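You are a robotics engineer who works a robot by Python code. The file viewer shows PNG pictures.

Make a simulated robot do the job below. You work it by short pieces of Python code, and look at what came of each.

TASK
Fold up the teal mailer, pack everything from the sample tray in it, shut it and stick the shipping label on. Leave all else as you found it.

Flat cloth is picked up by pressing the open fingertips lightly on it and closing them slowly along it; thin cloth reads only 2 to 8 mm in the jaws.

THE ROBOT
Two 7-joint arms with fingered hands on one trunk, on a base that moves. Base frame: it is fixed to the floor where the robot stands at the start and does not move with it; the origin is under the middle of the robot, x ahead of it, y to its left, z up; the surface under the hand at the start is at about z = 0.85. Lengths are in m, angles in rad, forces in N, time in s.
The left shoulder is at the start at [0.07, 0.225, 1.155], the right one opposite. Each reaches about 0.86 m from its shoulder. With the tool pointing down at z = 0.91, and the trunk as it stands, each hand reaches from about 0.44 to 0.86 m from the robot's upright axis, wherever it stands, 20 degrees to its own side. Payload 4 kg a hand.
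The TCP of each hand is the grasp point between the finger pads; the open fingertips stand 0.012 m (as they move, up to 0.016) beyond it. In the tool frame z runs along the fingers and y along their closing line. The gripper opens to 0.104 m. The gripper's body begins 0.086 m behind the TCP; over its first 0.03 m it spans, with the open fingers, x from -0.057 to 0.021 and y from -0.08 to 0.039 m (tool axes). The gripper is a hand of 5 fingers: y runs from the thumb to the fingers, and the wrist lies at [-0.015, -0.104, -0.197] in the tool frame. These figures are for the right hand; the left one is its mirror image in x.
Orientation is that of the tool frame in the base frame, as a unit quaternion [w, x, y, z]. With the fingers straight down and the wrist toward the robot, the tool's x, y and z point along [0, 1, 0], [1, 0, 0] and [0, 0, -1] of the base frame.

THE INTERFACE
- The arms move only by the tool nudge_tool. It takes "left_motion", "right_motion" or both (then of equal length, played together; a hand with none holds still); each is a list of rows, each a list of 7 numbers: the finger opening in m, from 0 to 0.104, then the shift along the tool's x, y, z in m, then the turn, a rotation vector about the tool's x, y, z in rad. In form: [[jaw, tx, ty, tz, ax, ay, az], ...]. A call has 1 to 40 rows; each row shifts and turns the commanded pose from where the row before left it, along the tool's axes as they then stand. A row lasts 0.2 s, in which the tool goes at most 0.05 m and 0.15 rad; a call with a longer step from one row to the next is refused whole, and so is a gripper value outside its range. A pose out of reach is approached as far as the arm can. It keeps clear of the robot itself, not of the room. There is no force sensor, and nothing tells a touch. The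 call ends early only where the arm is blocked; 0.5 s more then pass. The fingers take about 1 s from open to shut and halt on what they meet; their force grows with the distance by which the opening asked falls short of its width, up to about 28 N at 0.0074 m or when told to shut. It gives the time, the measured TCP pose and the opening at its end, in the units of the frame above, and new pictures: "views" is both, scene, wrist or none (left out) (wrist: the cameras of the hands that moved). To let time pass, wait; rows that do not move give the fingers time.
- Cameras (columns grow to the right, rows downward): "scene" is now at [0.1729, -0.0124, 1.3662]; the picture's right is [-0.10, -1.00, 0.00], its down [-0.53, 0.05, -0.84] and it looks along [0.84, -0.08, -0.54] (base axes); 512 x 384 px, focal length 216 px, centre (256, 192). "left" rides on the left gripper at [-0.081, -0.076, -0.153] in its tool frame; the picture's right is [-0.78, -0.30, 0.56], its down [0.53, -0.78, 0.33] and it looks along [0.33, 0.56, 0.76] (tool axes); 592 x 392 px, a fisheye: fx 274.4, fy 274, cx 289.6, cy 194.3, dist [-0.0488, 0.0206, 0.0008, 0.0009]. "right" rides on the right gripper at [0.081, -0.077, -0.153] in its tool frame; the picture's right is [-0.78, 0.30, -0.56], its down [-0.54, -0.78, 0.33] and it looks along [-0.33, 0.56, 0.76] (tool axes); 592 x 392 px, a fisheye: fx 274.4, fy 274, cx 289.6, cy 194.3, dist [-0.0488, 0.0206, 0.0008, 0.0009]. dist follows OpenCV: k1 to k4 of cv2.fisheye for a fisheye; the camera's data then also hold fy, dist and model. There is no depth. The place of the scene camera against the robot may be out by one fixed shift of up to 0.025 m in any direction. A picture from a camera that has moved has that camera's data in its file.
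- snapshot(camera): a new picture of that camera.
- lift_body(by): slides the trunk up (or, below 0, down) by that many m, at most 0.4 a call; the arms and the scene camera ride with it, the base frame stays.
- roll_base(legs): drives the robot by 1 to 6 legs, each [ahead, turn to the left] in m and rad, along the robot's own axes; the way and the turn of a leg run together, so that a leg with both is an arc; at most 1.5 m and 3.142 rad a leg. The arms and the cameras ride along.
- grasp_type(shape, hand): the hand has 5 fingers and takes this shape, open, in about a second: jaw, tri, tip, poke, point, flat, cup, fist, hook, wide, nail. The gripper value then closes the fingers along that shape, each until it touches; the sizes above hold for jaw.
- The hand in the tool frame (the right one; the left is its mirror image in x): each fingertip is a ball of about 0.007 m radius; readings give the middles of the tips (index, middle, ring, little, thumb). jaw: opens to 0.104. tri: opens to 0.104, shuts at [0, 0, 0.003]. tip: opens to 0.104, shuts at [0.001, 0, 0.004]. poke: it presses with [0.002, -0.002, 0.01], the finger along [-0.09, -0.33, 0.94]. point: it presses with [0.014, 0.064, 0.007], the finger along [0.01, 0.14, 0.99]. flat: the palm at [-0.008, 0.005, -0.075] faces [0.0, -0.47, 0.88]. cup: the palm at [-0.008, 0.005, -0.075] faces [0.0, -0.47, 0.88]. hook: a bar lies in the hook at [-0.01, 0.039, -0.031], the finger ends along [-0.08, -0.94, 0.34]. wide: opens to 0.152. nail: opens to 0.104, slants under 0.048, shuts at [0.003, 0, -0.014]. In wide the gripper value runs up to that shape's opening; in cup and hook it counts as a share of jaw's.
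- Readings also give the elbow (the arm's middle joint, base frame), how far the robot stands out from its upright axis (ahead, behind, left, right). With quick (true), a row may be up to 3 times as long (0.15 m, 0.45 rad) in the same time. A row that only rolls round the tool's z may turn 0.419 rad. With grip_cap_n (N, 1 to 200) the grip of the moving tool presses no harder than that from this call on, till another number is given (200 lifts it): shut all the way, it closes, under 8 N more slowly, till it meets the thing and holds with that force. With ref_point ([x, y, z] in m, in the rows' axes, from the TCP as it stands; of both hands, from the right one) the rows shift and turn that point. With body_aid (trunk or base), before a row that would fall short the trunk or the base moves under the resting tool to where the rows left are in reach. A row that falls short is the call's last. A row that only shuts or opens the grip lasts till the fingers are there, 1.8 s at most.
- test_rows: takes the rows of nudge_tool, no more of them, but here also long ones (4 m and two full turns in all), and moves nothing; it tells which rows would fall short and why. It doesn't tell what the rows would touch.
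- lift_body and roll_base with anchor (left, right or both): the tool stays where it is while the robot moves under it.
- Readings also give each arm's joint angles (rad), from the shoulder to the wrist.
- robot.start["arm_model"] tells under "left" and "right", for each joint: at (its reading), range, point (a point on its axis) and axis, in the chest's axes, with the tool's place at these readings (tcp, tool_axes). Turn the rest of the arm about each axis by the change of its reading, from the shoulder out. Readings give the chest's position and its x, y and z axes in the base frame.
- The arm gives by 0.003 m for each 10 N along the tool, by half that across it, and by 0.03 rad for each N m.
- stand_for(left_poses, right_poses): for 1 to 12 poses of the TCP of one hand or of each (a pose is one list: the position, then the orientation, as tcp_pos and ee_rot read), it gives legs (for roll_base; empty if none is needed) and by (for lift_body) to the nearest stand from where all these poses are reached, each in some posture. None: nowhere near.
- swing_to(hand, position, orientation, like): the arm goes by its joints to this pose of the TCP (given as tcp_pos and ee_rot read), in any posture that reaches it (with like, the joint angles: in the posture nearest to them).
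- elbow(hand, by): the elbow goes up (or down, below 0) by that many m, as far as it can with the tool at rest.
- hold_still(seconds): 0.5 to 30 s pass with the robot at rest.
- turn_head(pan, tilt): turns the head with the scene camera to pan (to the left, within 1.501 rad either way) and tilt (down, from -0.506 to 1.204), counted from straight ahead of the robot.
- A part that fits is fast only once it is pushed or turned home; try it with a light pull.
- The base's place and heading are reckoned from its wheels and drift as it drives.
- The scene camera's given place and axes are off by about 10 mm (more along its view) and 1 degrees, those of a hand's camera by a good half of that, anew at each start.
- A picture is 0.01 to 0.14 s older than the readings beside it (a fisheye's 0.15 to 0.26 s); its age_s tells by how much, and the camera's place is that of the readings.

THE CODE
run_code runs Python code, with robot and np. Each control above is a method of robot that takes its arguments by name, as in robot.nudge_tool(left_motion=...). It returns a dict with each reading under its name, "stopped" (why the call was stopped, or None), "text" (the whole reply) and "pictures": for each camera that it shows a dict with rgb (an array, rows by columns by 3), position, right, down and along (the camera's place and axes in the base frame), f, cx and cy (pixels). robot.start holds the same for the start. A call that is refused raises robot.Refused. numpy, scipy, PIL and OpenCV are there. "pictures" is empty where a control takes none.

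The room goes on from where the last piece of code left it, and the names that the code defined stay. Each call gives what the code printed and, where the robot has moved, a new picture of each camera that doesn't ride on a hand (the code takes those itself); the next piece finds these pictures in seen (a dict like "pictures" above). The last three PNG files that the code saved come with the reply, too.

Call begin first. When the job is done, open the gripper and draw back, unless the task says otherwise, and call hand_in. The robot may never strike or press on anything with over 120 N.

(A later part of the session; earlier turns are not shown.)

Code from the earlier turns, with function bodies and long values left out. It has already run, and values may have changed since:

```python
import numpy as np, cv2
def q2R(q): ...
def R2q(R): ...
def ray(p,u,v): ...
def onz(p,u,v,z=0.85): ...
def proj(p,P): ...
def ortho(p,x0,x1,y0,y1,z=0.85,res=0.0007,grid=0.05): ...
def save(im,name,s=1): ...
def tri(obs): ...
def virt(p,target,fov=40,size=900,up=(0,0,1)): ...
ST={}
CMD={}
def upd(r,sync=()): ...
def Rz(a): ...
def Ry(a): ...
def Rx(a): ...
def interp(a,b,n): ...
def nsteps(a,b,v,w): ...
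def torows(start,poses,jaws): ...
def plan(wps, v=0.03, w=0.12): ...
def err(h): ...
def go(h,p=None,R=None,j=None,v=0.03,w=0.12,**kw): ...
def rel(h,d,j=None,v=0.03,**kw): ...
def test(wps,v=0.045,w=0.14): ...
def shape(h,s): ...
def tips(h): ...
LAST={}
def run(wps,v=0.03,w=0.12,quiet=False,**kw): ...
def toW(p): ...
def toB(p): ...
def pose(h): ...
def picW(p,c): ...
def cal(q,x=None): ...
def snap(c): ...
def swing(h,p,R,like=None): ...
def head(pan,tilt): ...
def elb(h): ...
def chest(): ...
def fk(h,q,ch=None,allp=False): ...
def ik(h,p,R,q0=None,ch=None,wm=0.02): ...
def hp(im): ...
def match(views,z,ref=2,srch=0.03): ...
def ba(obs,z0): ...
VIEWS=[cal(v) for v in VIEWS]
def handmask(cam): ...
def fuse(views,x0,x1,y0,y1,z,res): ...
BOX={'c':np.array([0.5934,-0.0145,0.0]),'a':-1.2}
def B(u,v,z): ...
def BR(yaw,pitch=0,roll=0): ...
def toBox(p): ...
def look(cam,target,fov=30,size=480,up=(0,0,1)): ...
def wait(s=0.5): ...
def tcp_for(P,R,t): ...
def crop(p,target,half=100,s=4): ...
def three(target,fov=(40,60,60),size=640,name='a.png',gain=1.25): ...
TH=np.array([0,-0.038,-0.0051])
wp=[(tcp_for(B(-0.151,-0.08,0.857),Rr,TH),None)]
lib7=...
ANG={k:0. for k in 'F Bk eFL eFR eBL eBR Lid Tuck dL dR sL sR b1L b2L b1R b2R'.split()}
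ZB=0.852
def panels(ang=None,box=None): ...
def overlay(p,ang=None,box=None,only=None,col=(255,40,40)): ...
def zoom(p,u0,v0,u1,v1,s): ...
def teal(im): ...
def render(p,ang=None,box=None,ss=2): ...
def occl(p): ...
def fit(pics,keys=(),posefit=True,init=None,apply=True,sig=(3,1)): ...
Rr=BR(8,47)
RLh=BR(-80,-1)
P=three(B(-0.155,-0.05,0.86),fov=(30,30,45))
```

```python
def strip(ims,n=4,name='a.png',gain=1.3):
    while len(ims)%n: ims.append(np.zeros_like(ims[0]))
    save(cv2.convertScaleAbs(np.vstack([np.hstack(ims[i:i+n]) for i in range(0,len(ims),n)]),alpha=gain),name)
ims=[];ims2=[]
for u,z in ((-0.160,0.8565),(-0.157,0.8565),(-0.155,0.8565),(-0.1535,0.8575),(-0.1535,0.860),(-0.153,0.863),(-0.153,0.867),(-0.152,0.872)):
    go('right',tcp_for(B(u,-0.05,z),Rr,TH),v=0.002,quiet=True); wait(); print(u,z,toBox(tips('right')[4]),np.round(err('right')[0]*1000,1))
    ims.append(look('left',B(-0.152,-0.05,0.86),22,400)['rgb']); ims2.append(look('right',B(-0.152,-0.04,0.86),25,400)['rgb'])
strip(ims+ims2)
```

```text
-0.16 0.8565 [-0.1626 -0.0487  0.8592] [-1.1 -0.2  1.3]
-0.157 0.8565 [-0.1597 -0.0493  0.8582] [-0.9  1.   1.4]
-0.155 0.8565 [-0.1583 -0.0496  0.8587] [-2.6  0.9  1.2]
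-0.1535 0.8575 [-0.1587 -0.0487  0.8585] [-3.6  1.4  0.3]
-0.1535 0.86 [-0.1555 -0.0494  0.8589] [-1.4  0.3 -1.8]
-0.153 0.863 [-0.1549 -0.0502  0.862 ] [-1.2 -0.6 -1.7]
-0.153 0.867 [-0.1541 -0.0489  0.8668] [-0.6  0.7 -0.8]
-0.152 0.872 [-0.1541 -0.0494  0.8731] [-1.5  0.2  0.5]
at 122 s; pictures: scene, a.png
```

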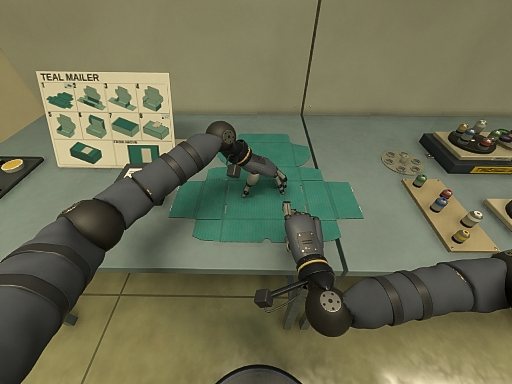

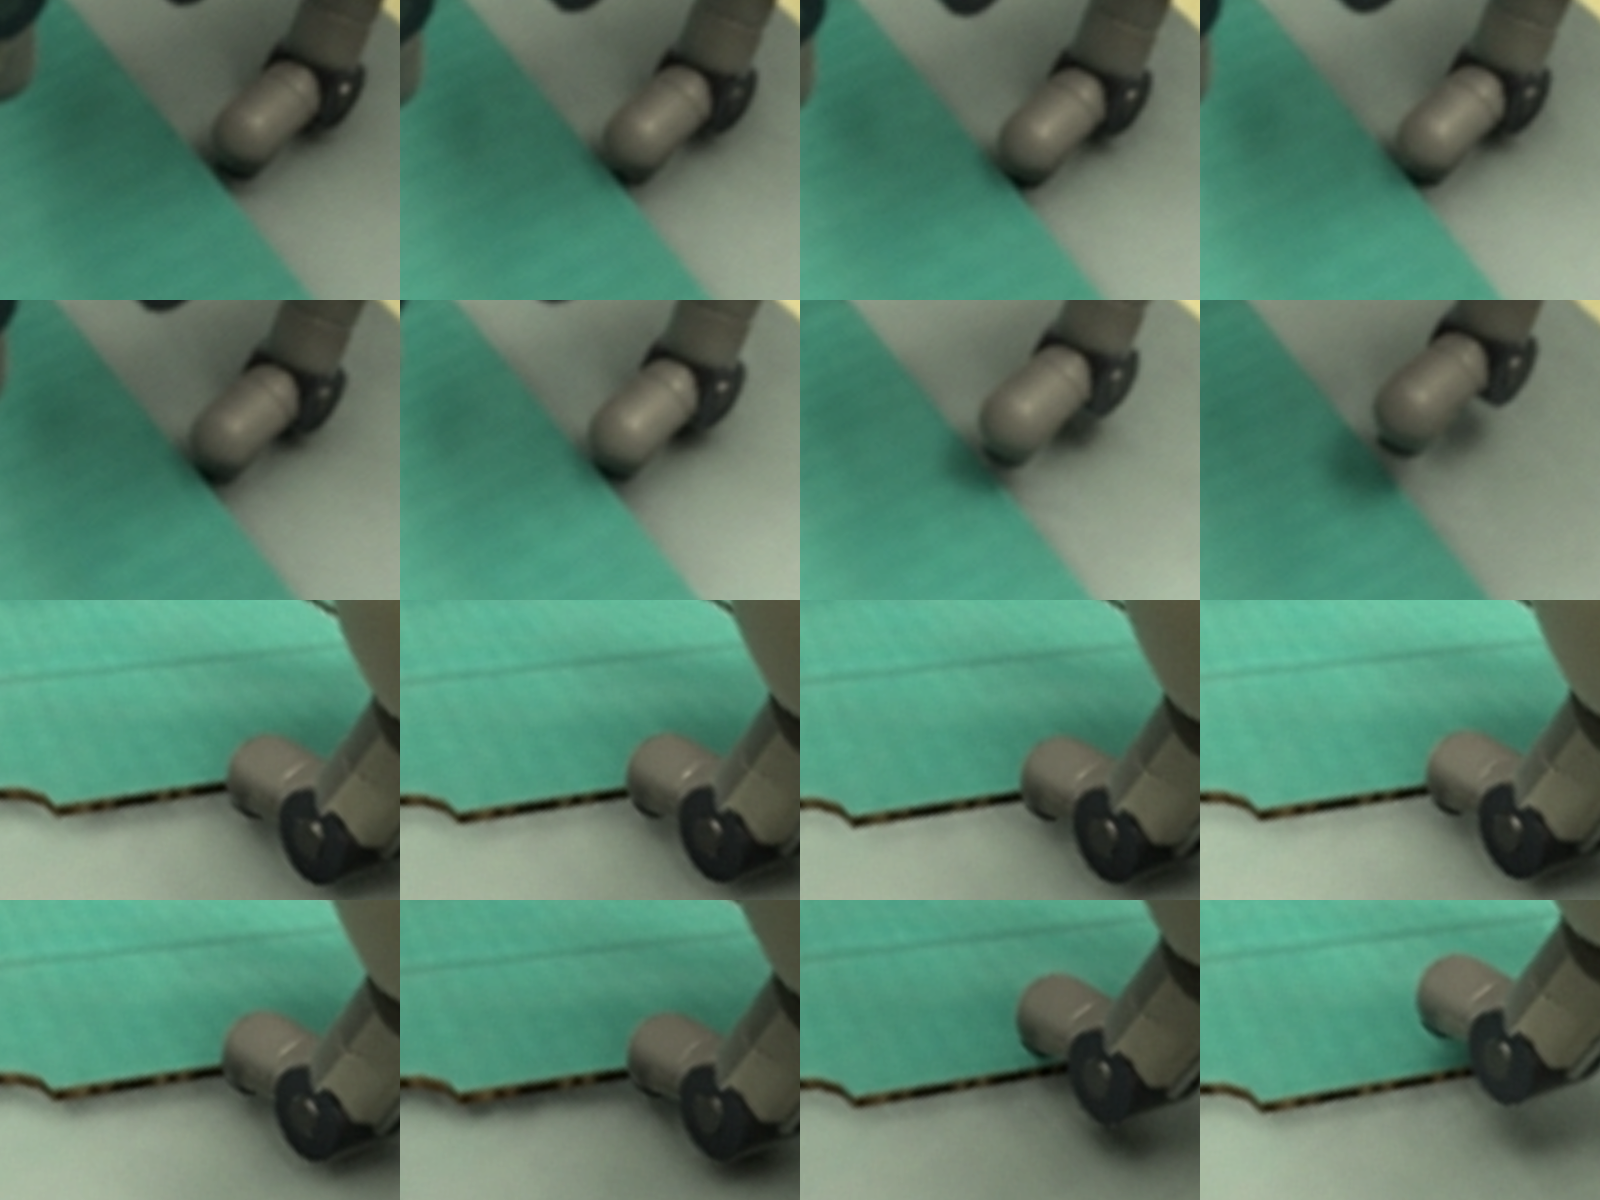

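```python
fit([snap('scene')]); BOX['c'][0]-=0.002
go('right',tcp_for(B(-0.168,-0.05,0.872),Rr,TH),quiet=True)
go('right',tcp_for(B(-0.168,-0.05,0.8575),Rr,TH),v=0.005,quiet=True)
wp=[(tcp_for(B(u,-0.05,z),Rr,TH),None) for u,z in((-0.156,0.8575),(-0.152,0.859),(-0.149,0.864),(-0.146,0.870),(-0.142,0.878),(-0.137,0.886))]
run({'right':wp},v=0.005); wait()
P=three(B(-0.13,-0.05,0.87),fov=(45,45,60))
```

```text
fit [ 0.6055 -0.0144  0.    ] -0.31 {} cost 133.8
right at [ 0.4963 -0.0593  0.9083] err mm [ 0.7  0.5 -2. ] deg [0.1 0.  0. ] open 0.0604
at 128 s; pictures: scene, a.png
```

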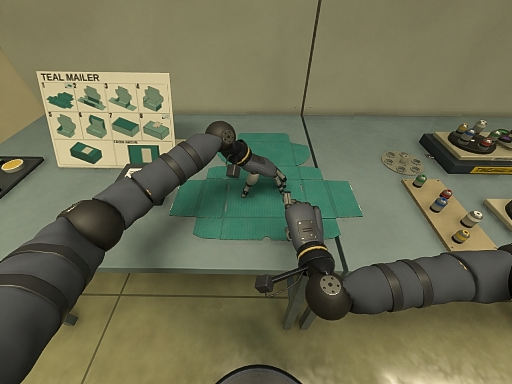

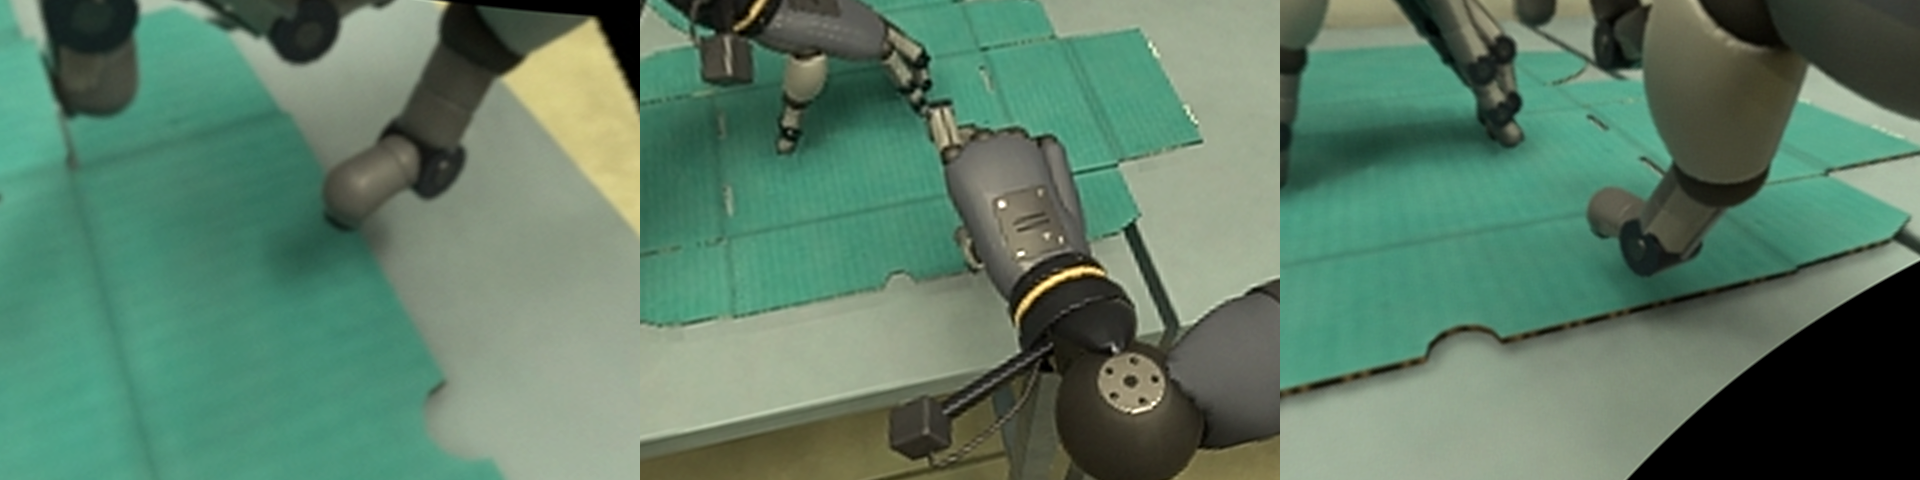

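```python
go('right',B(-0.10,-0.16,0.98),BR(8,30))
rel('left',[0,0.02,0.10])
r=upd(robot.roll_base(legs=[[-0.17,0]]),('left','right')); print(r['stopped'],chest(),CMD)
S=snap('scene'); fit([S],sig=(4,2,1))
save(ortho(S,0.25,1.0,-0.45,0.45,z=0.85,res=0.0008),'a.png')
```

```text
right at [ 0.5014 -0.1738  0.9781] err mm [-1.2  0.1 -1.9] deg [-0.  -0.2  0.1] open 0.0604
left at [0.6135 0.0163 0.957 ] err mm [-1.2  0.1  0. ] deg [-0.1  0.1  0. ] open 0.1035
None (array([-0.1697,  0.0013,  1.157 ]), array([[ 1.    , -0.004 ,  0.0009],
       [ 0.004 ,  1.    , -0.0002],
       [-0.0009,  0.0001,  1.    ]])) {'left': (array([0.443 , 0.0141, 0.9577]), array([[ 0.9856,  0.1687, -0.0065],
       [ 0.1688, -0.9855,  0.0151],
       [-0.0039, -0.016 , -0.9999]])), 'right': (array([ 0.334 , -0.1737,  0.9779]), array([[-0.1309,  0.8563,  0.4997],
       [ 0.9914,  0.1137,  0.0648],
       [-0.0013,  0.5039, -0.8638]]))}
fit [ 0.6117 -0.0158  0.    ] 0.2 {} cost 69.0
at 133 s; pictures: scene, a.png
```

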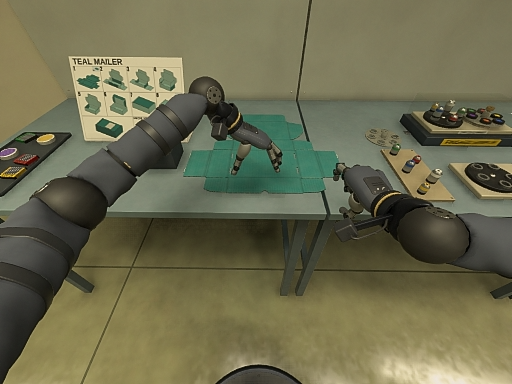

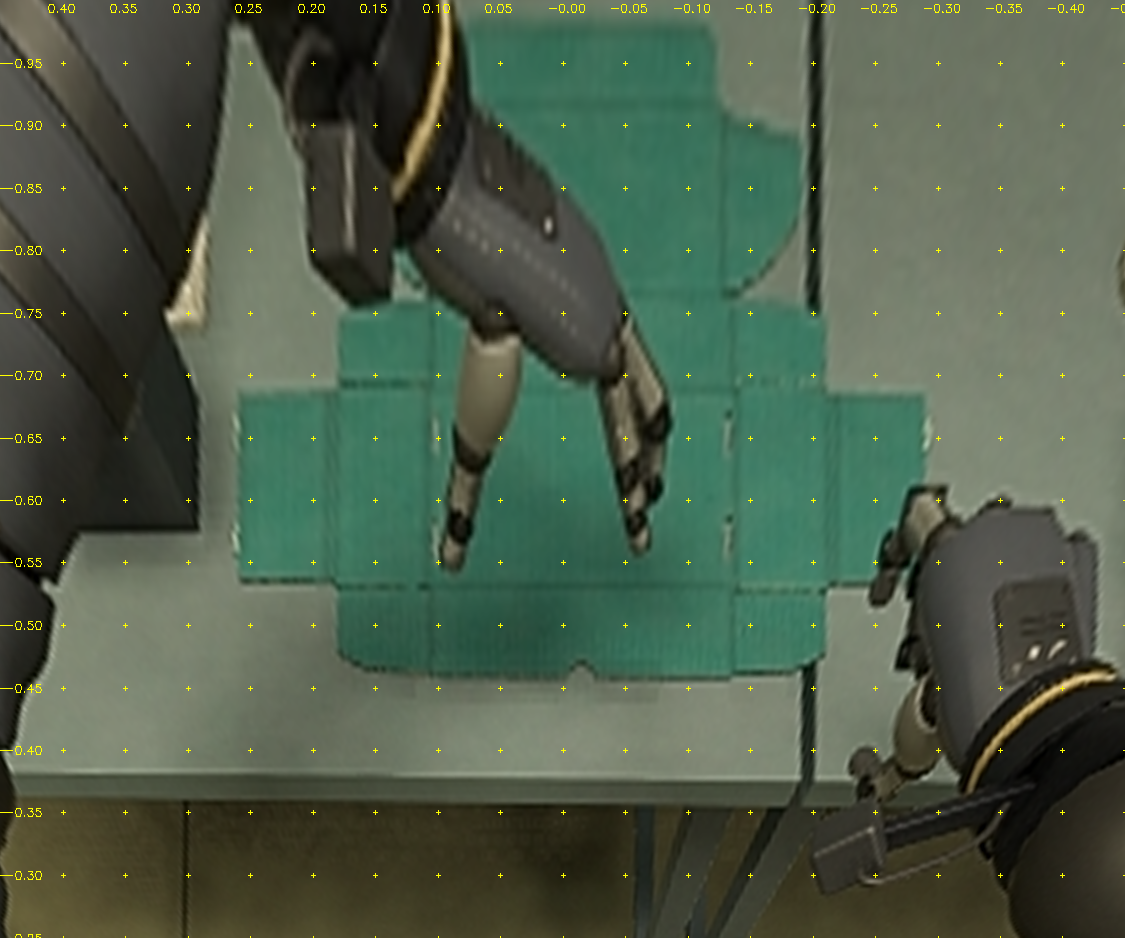

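```python
BOX['c'][0]-=0.002
go('right',[0.30,-0.36,1.0],BR(8,30),quiet=True)
RLh=BR(-82,-1)
go('left',B(0.025,0.01,0.89),RLh)
go('left',B(0.025,0.01,0.860),RLh,v=0.006); print(np.round(tips('left')[:,2],4))
rel('left',[-0.09,0,0],v=0.01); print(np.round(tips('left')[:,2],4))
BOX['c'][0]-=0.09
S=snap('scene'); fit([S],sig=(4,2,1))
save(overlay(zoom(S,140,100,400,280,4)),'a.png')
```

```text
NOTE ['left hand out of reach, approached as far as the arm can: row 4 (row 4: the arm is stretched; short by 0.023 m and 0.0 rad)']
STOPPED None
left err [-0.1046  0.0117  0.0369] [-0.212   0.0801  1.0559]
left at [0.5301 0.006  0.9269] err mm [0. 0. 0.] deg [0. 0. 0.] open 0.1035
Traceback (most recent call last):
  File "code25", line 5, in <module>
    go('left',B(0.025,0.01,0.89),RLh)
    ~~^^^^^^^^^^^^^^^^^^^^^^^^^^^^^^^
RuntimeError: stopped
at 136 s; pictures: scene
```

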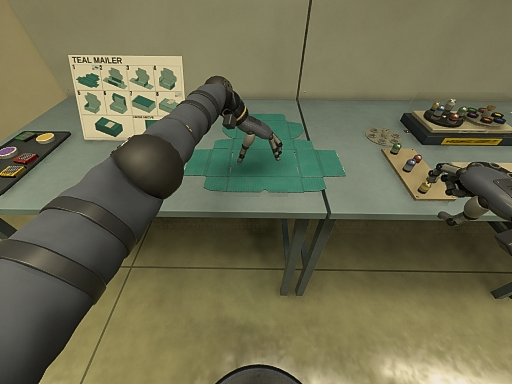

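```python
RLh=BR(-15,-1)
print(test({'left':[(B(-0.015,0.0,0.90),RLh),(B(-0.015,0.0,0.86),RLh)]}))
go('left',B(-0.015,0.0,0.90),RLh)
go('left',B(-0.015,0.0,0.860),RLh,v=0.006); print(np.round(tips('left')[:,2],4))
rel('left',[-0.125,0,0],v=0.01); print(np.round(tips('left')[:,2],4))
BOX['c'][0]-=0.125
S=snap('scene'); fit([S],sig=(4,2,1))
save(overlay(zoom(S,140,100,400,280,4)),'a.png')
```

```text
every row is in reach
left fingertips at the last pose, as now bent (base frame): [[0.673, -0.301, 0.856], [0.681, -0.285, 0.855], [0.689, -0.27, 0.859], [0.692, -0.256, 0.878], [0.567, -0.247, 0.859]]
left at [ 0.5958 -0.0154  0.899 ] err mm [ 1.1  0.4 -1. ] deg [ 0.2 -0.1  0. ] open 0.1035
left at [ 0.5974 -0.0156  0.8639] err mm [2.7 0.3 3.9] deg [-0.  -1.1 -0.2] open 0.1026
[0.8605 0.8608 0.8637 0.8837 0.8624]
left at [ 0.4725 -0.0163  0.8648] err mm [ 2.7 -0.4  4.8] deg [-0.1 -1.5 -0.2] open 0.1041
[0.8623 0.8607 0.865  0.885  0.8628]
fit [ 0.6114 -0.0127  0.    ] -0.25 {} cost 68.4
at 144 s; pictures: scene, a.png
```

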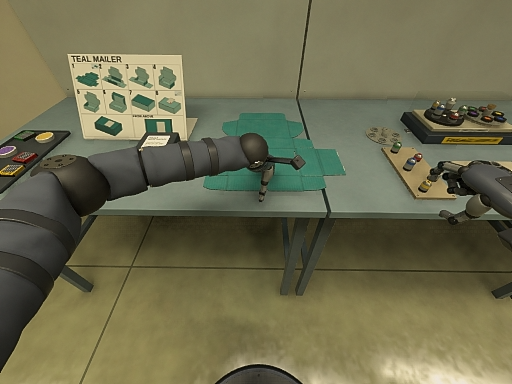

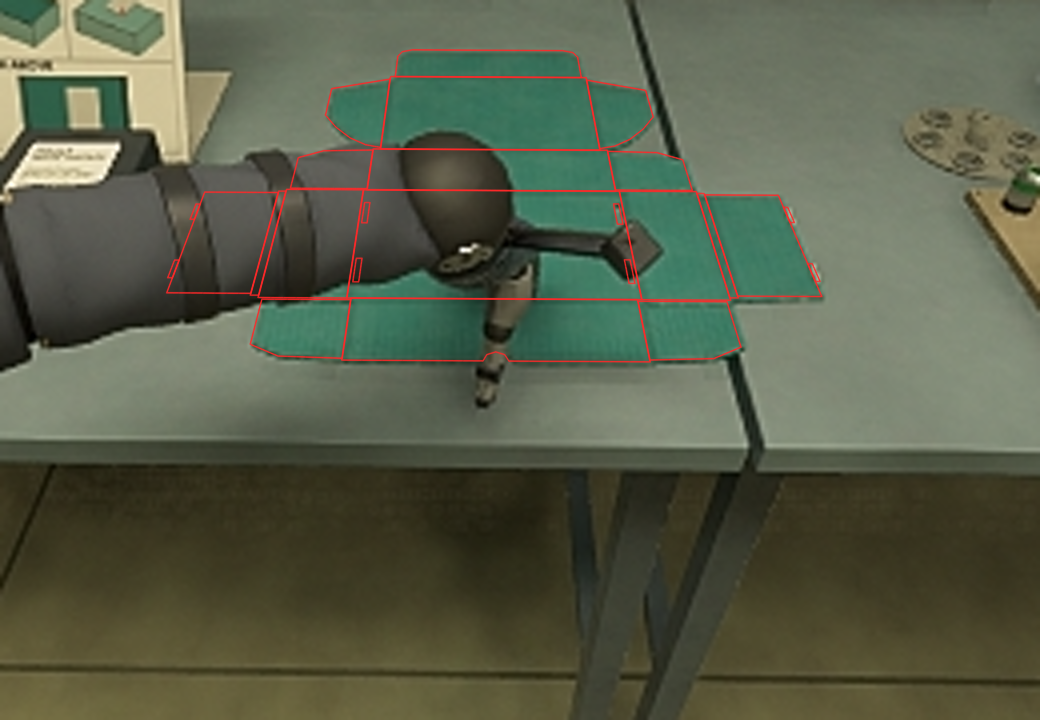

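```python
rel('left',[0,0.03,0.10],quiet=True)
go('right',[0.40,-0.20,1.02],BR(60,0),quiet=True)
TIPS={};ims=[]
for s in ('wide','flat','point','poke','hook','cup','fist','tip','tri','jaw'):
    shape('right',s); acc=[]
    wait(); TIPS[s]=np.array(ST['right_fingertips']); print(s,ST['right_opening'],ST['right_fingertips'])
    ims.append(look('scene',pose('right')[0]+[0,0,0.03],42,400)['rgb'])
strip(ims,5)
```

```text
wide 0.152 [[0.0062, 0.0832, -0.0135], [-0.0103, 0.0833, -0.0125], [-0.0263, 0.0839, -0.0169], [-0.0447, 0.0772, -0.0375], [0.0009, -0.0833, -0.0152]]
flat 0.0 [[0.012, 0.0956, -0.025], [-0.0101, 0.1062, -0.0196], [-0.0334, 0.0969, -0.0241], [-0.0542, 0.0711, -0.0321], [0.0409, 0.0575, -0.0471]]
point 0.0 [[0.0138, 0.0622, -0.0006], [-0.0093, -0.0064, -0.058], [-0.0252, -0.0093, -0.0632], [-0.0371, -0.0096, -0.0661], [0.0184, 0.0312, -0.0266]]
poke 0.0 [[0.002, 0.0016, 0.0036], [-0.0091, -0.0031, -0.0474], [-0.0254, -0.0073, -0.0547], [-0.0371, -0.0086, -0.0612], [0.0064, -0.0025, -0.0407]]
hook 0.04 [[0.0083, 0.0331, -0.0163], [-0.0098, 0.037, -0.0099], [-0.0279, 0.0304, -0.0157], [-0.0463, 0.0205, -0.029], [0.0492, 0.0474, -0.0422]]
cup 0.0583 [[0.0194, 0.0988, -0.0281], [-0.0099, 0.1103, -0.0248], [-0.0377, 0.1009, -0.0288], [-0.0642, 0.0758, -0.0386], [0.054, 0.0403, -0.0354]]
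fist 0.0001 [[0.0056, -0.0047, -0.0574], [-0.0098, -0.0065, -0.0569], [-0.0252, -0.0103, -0.0621], [-0.0366, -0.0095, -0.0664], [0.0205, 0.0176, -0.0206]]
tip 0.097 [[0.0002, 0.0579, 0.0037], [-0.0083, -0.0036, -0.0475], [-0.0241, -0.0072, -0.0559], [-0.0361, -0.0094, -0.0606], [0.0002, -0.0585, 0.0005]]
tri 0.0952 [[0.0092, 0.0583, 0.0031], [-0.0088, 0.0594, 0.0026], [-0.0241, -0.0072, -0.0559], [-0.0361, -0.0094, -0.0606], [0.0002, -0.0585, 0.0005]]
jaw 0.0973 [[0.006, 0.0595, 0.0026], [-0.0109, 0.0591, 0.0034], [-0.0269, 0.0591, 0.0003], [-0.0426, 0.056, -0.019], [0.0002, -0.0585, 0.0005]]
at 165 s; pictures: scene, a.png
```

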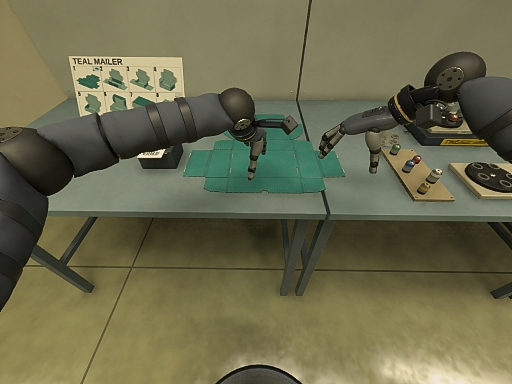

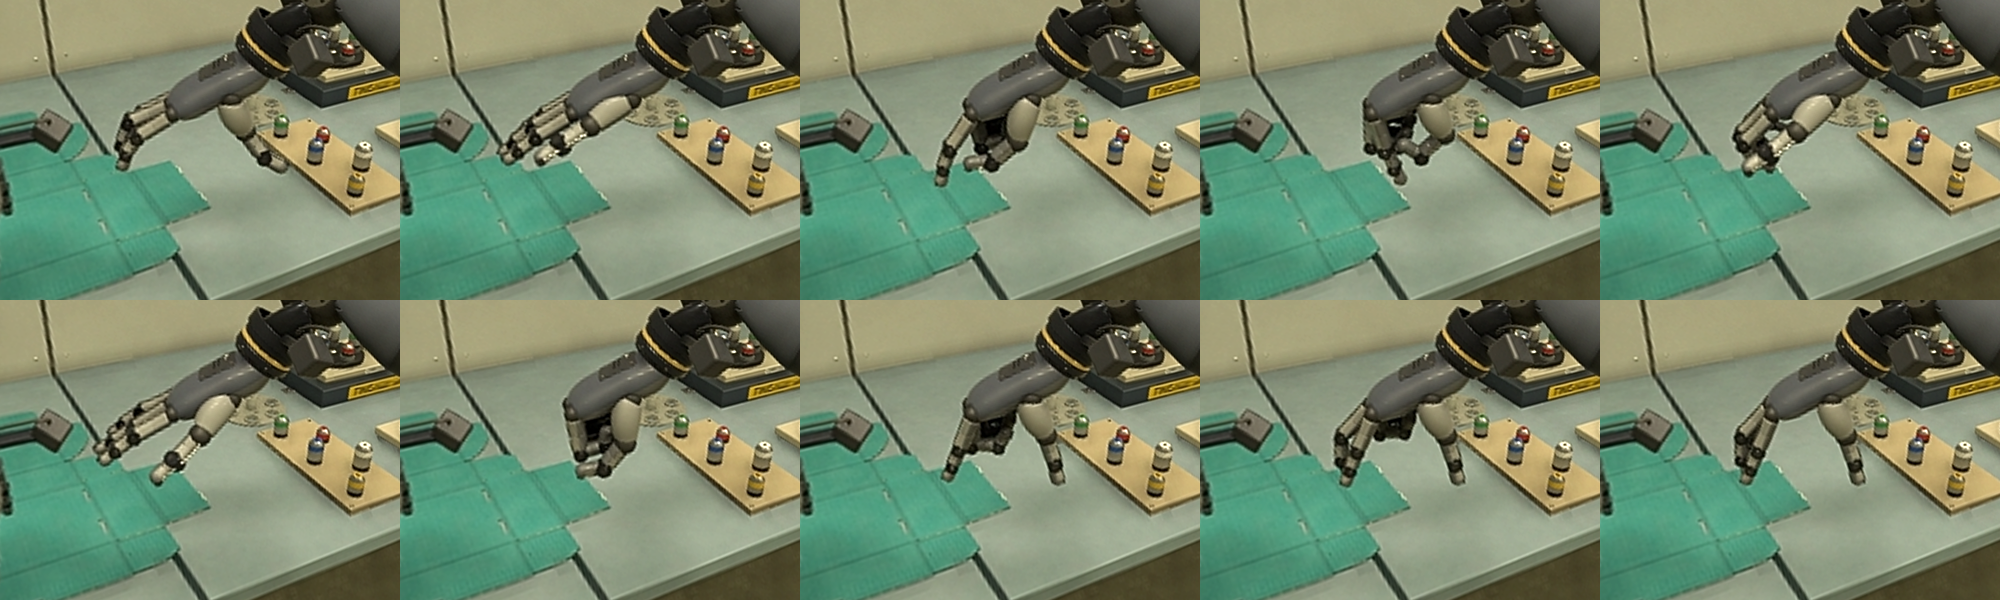

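```python
BOX['c']=np.array([0.6094,-0.0127,0])
shape('left','flat'); shape('right','flat')
def T(h,s,i):
    t=TIPS[s][i].copy()
    if h=='left': t[0]*=-1
    return t
RL=BR(-22,12); RR=BR(22,12)
def both(u,z,v=0.09): return {'left':[(tcp_for(B(u,v,z),RL,T('left','flat',1)),RL)],'right':[(tcp_for(B(u,-v,z),RR,T('right','flat',1)),RR)]}
go('left',tcp_for(B(-0.02,0.10,0.95),RL,T('left','flat',1)),RL)
run(both(0.03,0.90))
run(both(0.03,0.865),v=0.01)
for z in (0.860,0.857,0.854):
    run(both(0.03,z),v=0.003); print(np.round(tips('left')[:,2],4),np.round(tips('right')[:,2],4))
run(both(-0.02,0.854),v=0.008)
BOX['c'][0]-=0.05
S=snap('scene'); fit([S],sig=(4,2,1))
save(overlay(zoom(S,140,100,400,280,4)),'a.png')
```

```text
left at [0.4949 0.118  0.9078] err mm [ 1.2  2.2 -0.9] deg [-0.1 -0.5 -0.1] open 0.0001
left at [0.545  0.1054 0.8591] err mm [ 1.4 -0.2  0.4] deg [ 0.  -0.2  0.1] open 0.0001
right at [ 0.5395 -0.129   0.8598] err mm [-3.1  1.4  1.1] deg [0.3 0.2 0.1] open 0.0
left at [0.5441 0.107  0.8225] err mm [ 0.5  1.4 -1.2] deg [-0.1 -0.3  0. ] open 0.0001
right at [ 0.5409 -0.1291  0.8258] err mm [-1.7  1.4  2.1] deg [ 0.3 -0.2  0.2] open 0.0
left at [0.5456 0.1069 0.8186] err mm [ 2.   1.3 -0.1] deg [-0.1 -0.5  0. ] open 0.0001
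right at [ 0.5391 -0.13    0.8194] err mm [-3.4  0.5  0.7] deg [ 0.3 -0.2  0.2] open 0.0
[0.8588 0.8599 0.8629 0.8694 0.8765] [0.865  0.8593 0.8638 0.8707 0.8774]
left at [0.5444 0.1064 0.8181] err mm [0.8 0.8 2.4] deg [-0.2 -0.7 -0. ] open 0.0001
right at [ 0.5394 -0.1302  0.816 ] err mm [-3.2  0.2  0.3] deg [ 0.3 -0.2  0.2] open 0.0
[0.8586 0.861  0.8627 0.8692 0.8762] [0.8616 0.8585 0.8604 0.8673 0.874 ]
left at [0.545  0.1068 0.8145] err mm [1.4 1.2 1.8] deg [-0.2 -0.8  0. ] open 0.0001
right at [ 0.5396 -0.1287  0.8156] err mm [-2.9  1.8  2.9] deg [ 0.3 -0.3  0.2] open 0.0
[0.859  0.8594 0.8602 0.8658 0.8727] [0.8615 0.8597 0.8603 0.8671 0.8737]
left at [0.4957 0.1073 0.815 ] err mm [2.1 1.5 2.3] deg [-0.1 -0.8  0. ] open 0.0001
right at [ 0.4903 -0.1292  0.8157] err mm [-2.2  1.   3. ] deg [ 0.3 -0.4  0. ] open 0.0
fit [ 0.6067 -0.0155  0.    ] -0.23 {} cost 76.0
at 178 s; pictures: scene, a.png
```

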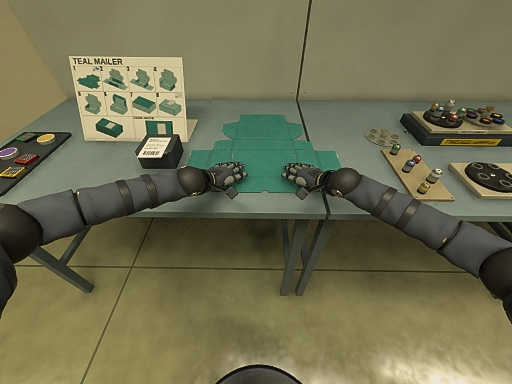

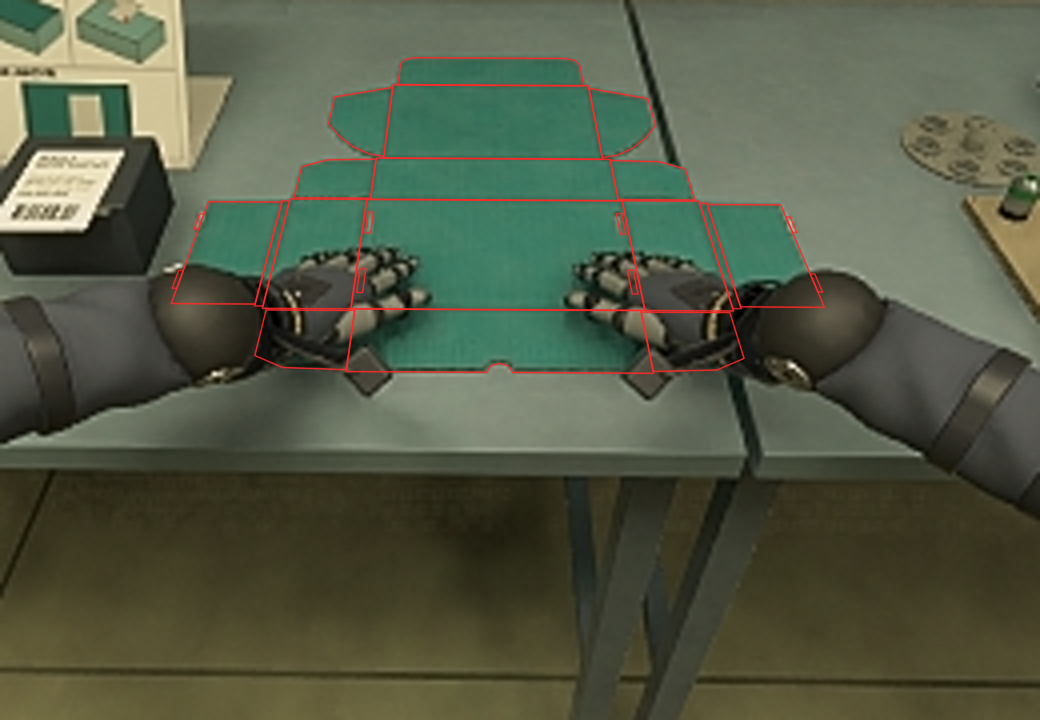

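```python
run({h:[(CMD[h][0]+[0,0,0.05],None)] for h in('left','right')},quiet=True)
run({'left':[([0.42,0.20,1.02],BR(0,0))],'right':[([0.42,-0.23,1.02],BR(0,0))]},quiet=True)
shape('left','nail');shape('right','nail')
run({'left':[(None,None,0.045)]*2,'right':[(None,None,0.045)]*2},quiet=True)
r=upd(robot.roll_base(legs=[[0.13,0]]),('left','right')); print(r['stopped'],chest()[0])
S=snap('scene'); fit([S],sig=(4,2,1)); BOX['c'][0]-=0.002
print(ST['left_fingertips'],ST['right_fingertips'])
IN={'right':np.array([0.0015,0.030,-0.0145]),'left':np.array([-0.0015,0.030,-0.0145])}
Rp=BR(0,-7)
def pull(u,z,v=0.228): return {'left':[(tcp_for(B(u,v,z),Rp,IN['left']),Rp)],'right':[(tcp_for(B(u,-v,z),Rp,IN['right']),Rp)]}
print(test({h:pull(0.092,0.95)[h]+pull(0.092,0.858)[h]+pull(-0.11,0.858)[h] for h in('left','right')}))
```

```text
None [-0.037   0.0009  1.1577]
fit [ 0.6123 -0.0134  0.    ] 0.05 {} cost 100.4
[[-0.001, 0.0294, -0.0146], [0.0097, -0.0041, -0.0471], [0.0249, -0.0074, -0.0554], [0.0369, -0.0078, -0.0621], [-0.0007, -0.0309, -0.0136]] [[0.0013, 0.0289, -0.0136], [-0.0091, -0.0031, -0.0472], [-0.0252, -0.0075, -0.0553], [-0.0364, -0.0078, -0.0614], [0.0008, -0.0301, -0.0145]]
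every row is in reach
left fingertips at the last pose, as now bent (base frame): [[0.562, -0.029, 0.858], [0.535, -0.014, 0.895], [0.535, 0.002, 0.903], [0.537, 0.014, 0.91], [0.504, -0.02, 0.865]]
right fingertips at the last pose, as now bent (base frame): [[0.493, -0.481, 0.858], [0.464, -0.486, 0.895], [0.458, -0.502, 0.903], [0.457, -0.513, 0.909], [0.435, -0.472, 0.866]]
at 187 s; pictures: scene
```

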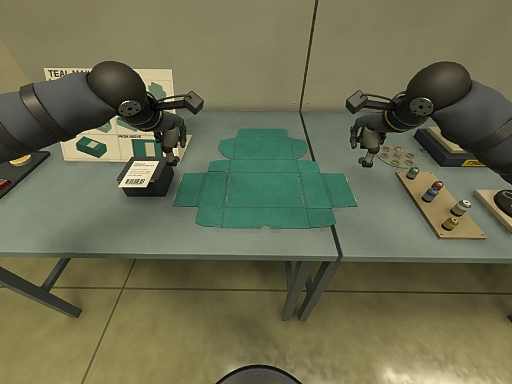

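```python
run(pull(0.094,0.97),quiet=True); run(pull(0.094,0.87),v=0.02)
run(pull(0.094,0.858),v=0.004); print(tips('left')[[0,4]],tips('right')[[0,4]])
P=three(B(0.07,0.0,0.86),fov=(110,80,110))
run(pull(0.02,0.858),v=0.008)
BOX['c'][0]-=0.058
S=snap('scene'); fit([S],sig=(4,2,1))
save(overlay(zoom(S,140,100,400,280,4)),'b.png')
```

```text
left at [0.6715 0.2166 0.8598] err mm [-1.1  0.4  0.5] deg [-0.  -0.   0.1] open 0.0431
right at [ 0.6719 -0.2429  0.8609] err mm [-1.1 -0.   1.6] deg [0.1 0.  0. ] open 0.0436
left at [0.6717 0.2169 0.848 ] err mm [-0.9  0.8  0.7] deg [-0.  -0.   0.1] open 0.0431
right at [ 0.6716 -0.2432  0.8481] err mm [-1.4 -0.4  0.8] deg [0.1 0.  0. ] open 0.0436
[[0.7027 0.216  0.8589]
 [0.6427 0.2161 0.8653]] [[ 0.702  -0.2419  0.8581]
 [ 0.6435 -0.2425  0.8662]]
left at [0.5992 0.2178 0.8481] err mm [0.6 1.8 0.8] deg [ 0.  -0.1  0.1] open 0.0438
right at [ 0.5988 -0.2416  0.8475] err mm [-0.2  1.3  0.2] deg [ 0.1 -0.2  0.1] open 0.0439
fit [ 0.5528 -0.0134  0.    ] -0.21 {} cost 109.7
at 195 s; pictures: scene, a.png, b.png
```

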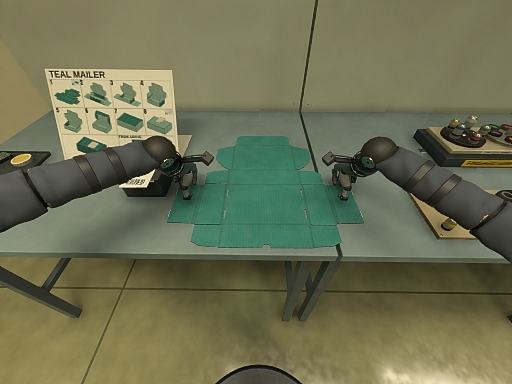

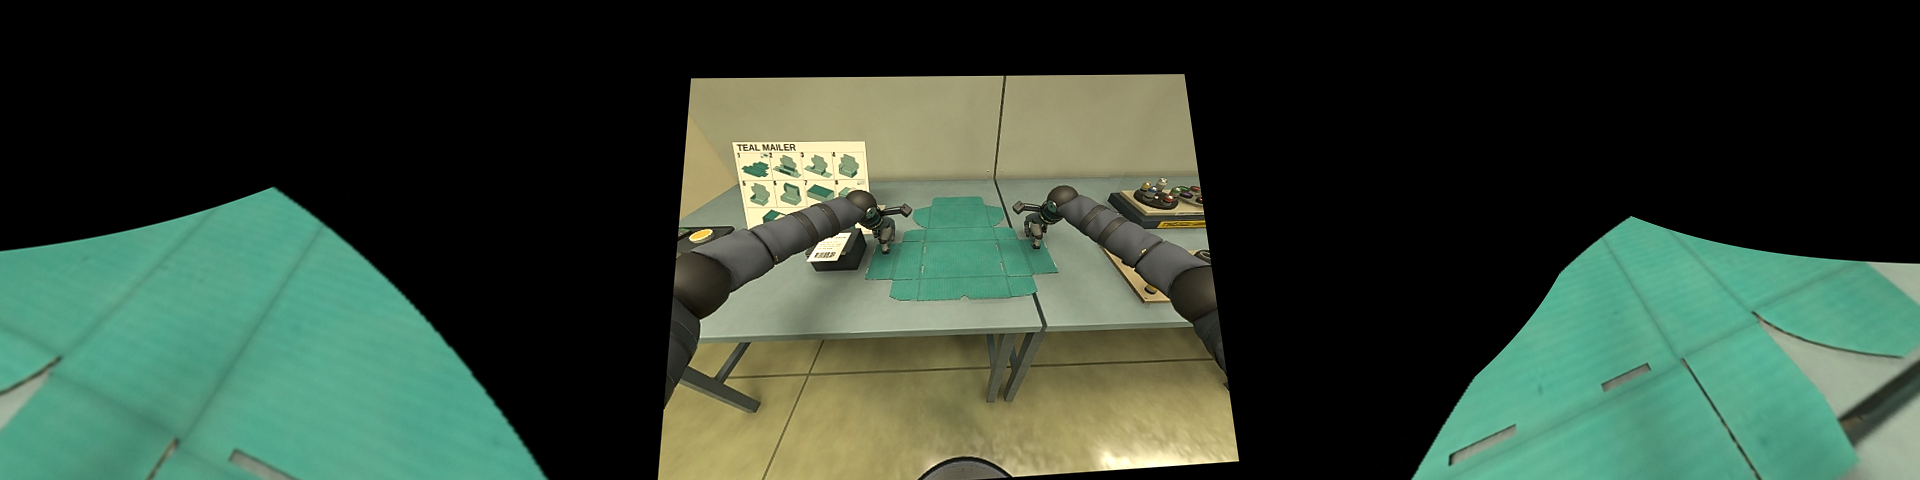

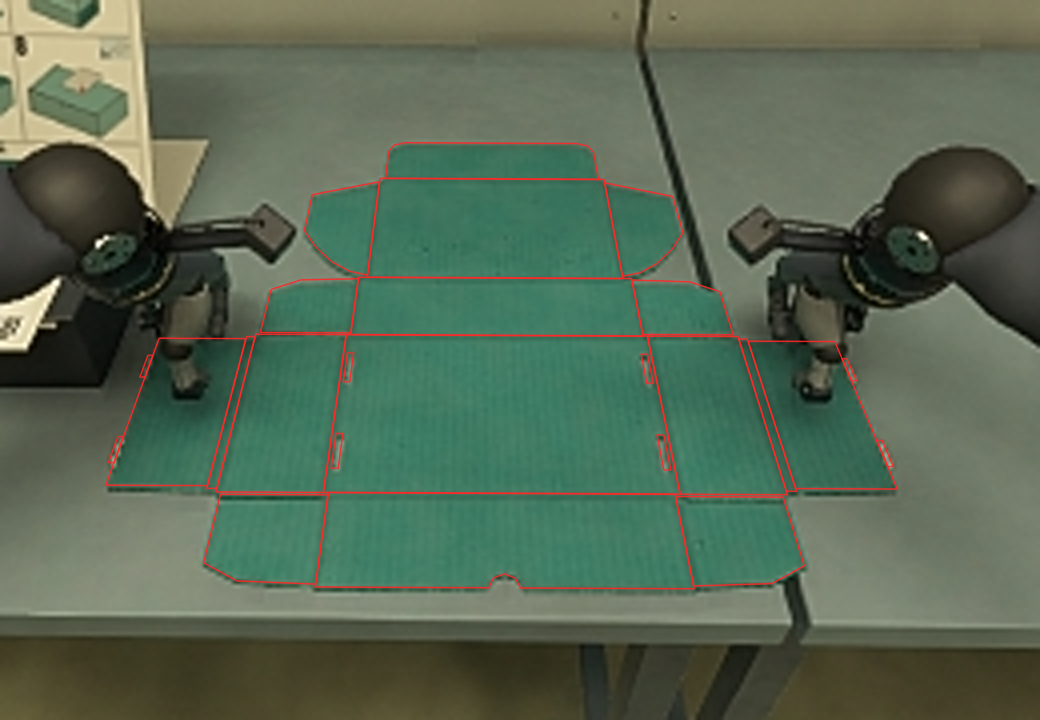

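```python
def rel2(d,v=0.03,**kw): return run({h:[(CMD[h][0]+np.array(d),None)] for h in('left','right')},v=v,**kw)
rel2([-0.13,0,0],v=0.008)
rel2([0.006,0,0],v=0.003,quiet=True); rel2([0,0,0.09],quiet=True); rel2([0.08,0,0.03],quiet=True)
r=upd(robot.roll_base(legs=[[-0.14,0]]),('left','right')); print(r['stopped'],chest()[0])
BOX['c'][0]-=0.13
S=snap('scene'); fit([S],sig=(4,2,1))
save(overlay(zoom(S,120,120,420,300,4)),'b.png')
```

```text
left at [0.4681 0.2172 0.848 ] err mm [-0.5  1.1  0.7] deg [ 0.  -0.1  0.1] open 0.0435
right at [ 0.4698 -0.2419  0.8478] err mm [0.8 1.1 0.5] deg [ 0.1 -0.2  0.1] open 0.0439
None [-0.1783  0.0016  1.1604]
fit [ 0.4136 -0.0151  0.    ] 0.03 {} cost 76.4
at 204 s; pictures: scene, b.png
```

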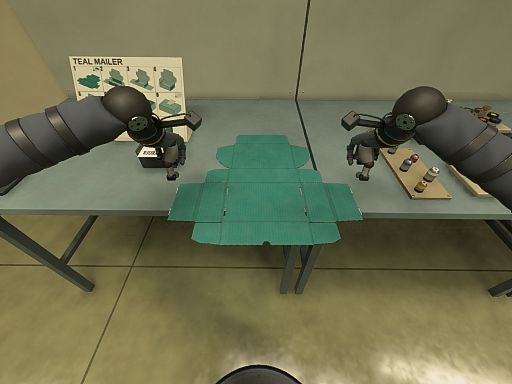

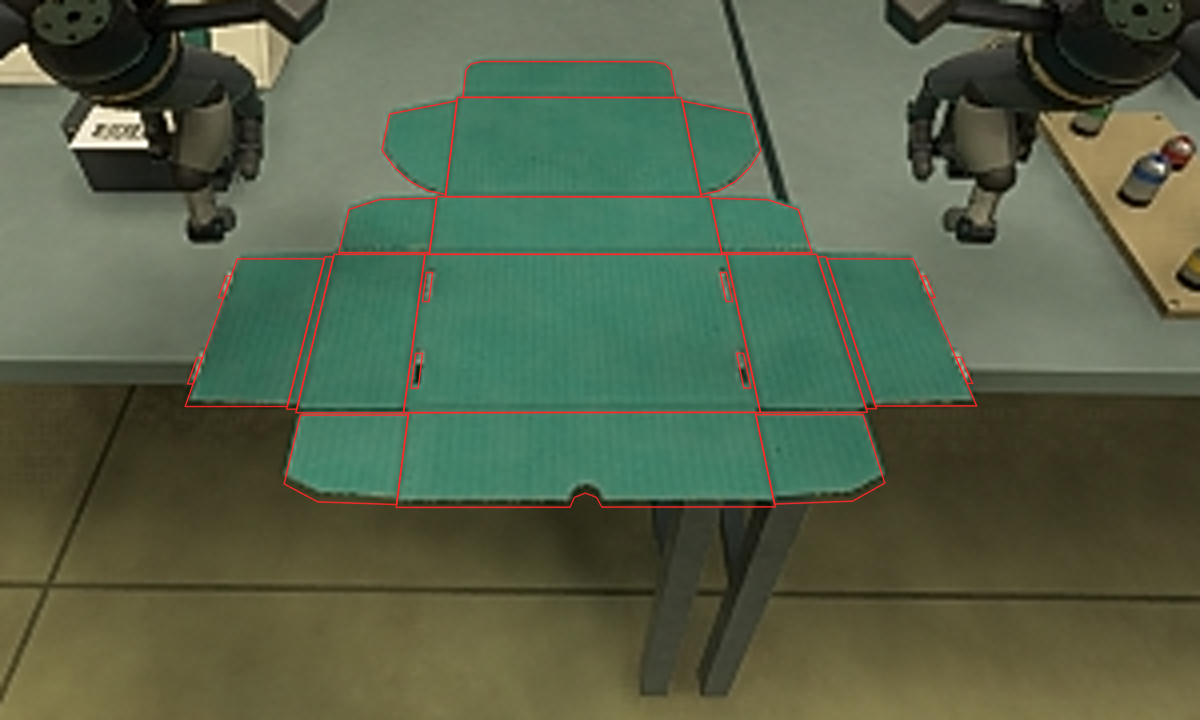

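```python
lib8=r'''
from scipy.ndimage import map_coordinates
def grads(p,sig=0.8):
    f=np.log(p['rgb'].astype(np.float32)+12); f=cv2.GaussianBlur(f,(0,0),sig)
    f=np.dstack([f.mean(2),(f[...,1]-f[...,0])*1.5])
    return cv2.Sobel(f,cv2.CV_32F,1,0)/8,cv2.Sobel(f,cv2.CV_32F,0,1)/8
def edgepts(P,names,step=0.006):
    A=[];D=[]
    for k in names:
        poly=P[k]
        for i in range(0 if k.startswith(('base','slot')) else 1,len(poly)):
            a,b=poly[i],poly[(i+1)%len(poly)]; L=np.linalg.norm(b-a); n=max(1,int(round(L/step)))
            A.append(a+np.outer((np.arange(n)+.5)/n,b-a)); D.append(np.tile((b-a)/L,(n,1)))
    return np.concatenate(A),np.concatenate(D)
def escore(pics,G,names,ang=None,box=None):
    P,_=panels(ang,box); A,D=edgepts(P,names); s=0
    for p,(gx,gy) in zip(pics,G):
        uv=proj(p,A); t=proj(p,A+D*1e-3)-uv; t/=np.linalg.norm(t,axis=1)[:,None]+1e-9
        for c in (0,1):
            a=map_coordinates(gx[...,c],[uv[:,1],uv[:,0]],order=1); b=map_coordinates(gy[...,c],[uv[:,1],uv[:,0]],order=1)
            s+=(np.minimum(np.abs(-a*t[:,1]+b*t[:,0]),0.08)-np.minimum(np.abs(a*t[:,0]+b*t[:,1]),0.08)).mean()
    return s*100
def scan(pics,keys,names,lo=-10,hi=180,st=1,apply=True):
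    G=[grads(p) for p in pics]; keys=[keys] if isinstance(keys,str) else keys
    xs=np.arange(lo,hi,st); s=np.array([escore(pics,G,names,{k:x for k in keys}) for x in xs])
    pk=[i for i in np.argsort(-s) if s[i]>=s[max(0,i-6):i+7].max()][:3]
    print(keys,[(float(xs[i]),round(float(s[i]),2)) for i in pk])
    if apply:
        for k in keys: ANG[k]=float(xs[pk[0]])
def fitpose(pics,names,rng=0.012,ar=3,apply=True):
    from scipy.optimize import minimize
    x=np.zeros(3); c0=BOX['c'].copy(); a0=BOX['a']
    def bx(x): return {'c':c0+[x[0]*1e-3,x[1]*1e-3,0],'a':a0+x[2]*.3}
    G=[grads(p,1.5) for p in pics]; g=np.arange(-rng*1e3,rng*1e3+.1,4)
    x=np.array(max([(i,j,k/.3) for i in g for j in g for k in np.arange(-ar,ar+.1,1.5)],key=lambda x:escore(pics,G,names,None,bx(x))),float)
    for sg in (1.5,0.8):
        G=[grads(p,sg) for p in pics]
        r=minimize(lambda x:-escore(pics,G,names,None,bx(x)),x,method='Nelder-Mead',options=dict(xatol=.1,fatol=.001,initial_simplex=np.vstack([x,x+np.eye(3)*2]))); x=r.x
    b=bx(x); print('pose',np.round(b['c'][:2],4),round(b['a'],2),'moved',np.round(x*[1,1,.3],1),'score',round(-r.fun,2))
    if apply: BOX.update(b)
    return b
def strip(ims,n=4,name='a.png',gain=1.3):
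    ims=list(ims)
    while len(ims)%n: ims.append(np.zeros_like(ims[0]))
    save(cv2.convertScaleAbs(np.vstack([np.hstack(ims[i:i+n]) for i in range(0,len(ims),n)]),alpha=gain),name)
def three(target,fov=(40,60,60),size=640,name='a.png',gain=1.25,ov=False,P=None,cams=('left','scene','right')):
    P=P or {c:snap(c) for c in('scene','left','right')}; LAST['P']=P; fv=dict(zip(('scene','left','right'),fov))
    ims=[]
    for c in cams:
        v=virt(P[c],target,fv[c],size) if fv[c] else zoom(P[c],34,0,557,392,size/523)
        im=overlay(v) if ov else v['rgb']; ims.append(cv2.resize(im,(size,int(size*.75))))
    strip(ims,len(ims),name,gain); return P
def rel2(d,v=0.03,**kw): return run({h:[(CMD[h][0]+np.array(d),None)] for h in('left','right')},v=v,**kw)
'''
open('lib8.py','w').write(lib8); exec(lib8)
FLAT=['sL','sR','iL','iR','eBL','eBR','dL','dR','Tuck','slot0','slot2']
fitpose([S],FLAT+['F','eFL','eFR'])
shape('left','jaw')
RLh=BR(-80,-1)
go('left',B(0.03,0.04,0.98),RLh,quiet=True); go('left',B(0.03,0.04,0.875),quiet=True); go('left',B(0.03,0.04,0.859),v=0.005)
Rr=BR(10,33)
def Fp(th,r=0.058,off=0.0095,v=-0.075):
    a=np.radians(th); return B(-0.079-r*np.cos(a)-off*np.sin(a),v,0.852+r*np.sin(a)-off*np.cos(a))
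wp=[(tcp_for(B(-0.12,-0.2,0.96),Rr,TH),Rr,0.06),(tcp_for(B(-0.18,-0.09,0.88),Rr,TH),Rr),(tcp_for(B(-0.18,-0.075,0.834),Rr,TH),Rr),(tcp_for(B(-0.14,-0.075,0.834),Rr,TH),Rr)]
t=test({'right':wp}); print(t)
if t.startswith('every'):
    run({'right':wp})
    P=three(B(-0.1,-0.04,0.86),fov=(45,70,70))
```

```text
pose [ 0.4206 -0.0131] 0.06 moved [7.1 2.  0. ] score 8.07
left at [0.4484 0.0264 0.8654] err mm [-2.2 -0.6  6.4] deg [-0.5 -0.4  0.1] open 0.0966
every row is in reach
right fingertips at the last pose, as now bent (base frame): [[0.35, -0.293, 0.879], [0.305, -0.304, 0.89], [0.298, -0.32, 0.894], [0.294, -0.331, 0.899], [0.3, -0.294, 0.848]]
right at [ 0.3127 -0.0809  0.8525] err mm [-2.2  1.2  2.1] deg [-0.3  0.   0. ] open 0.0593
at 215 s; pictures: scene, a.png
```

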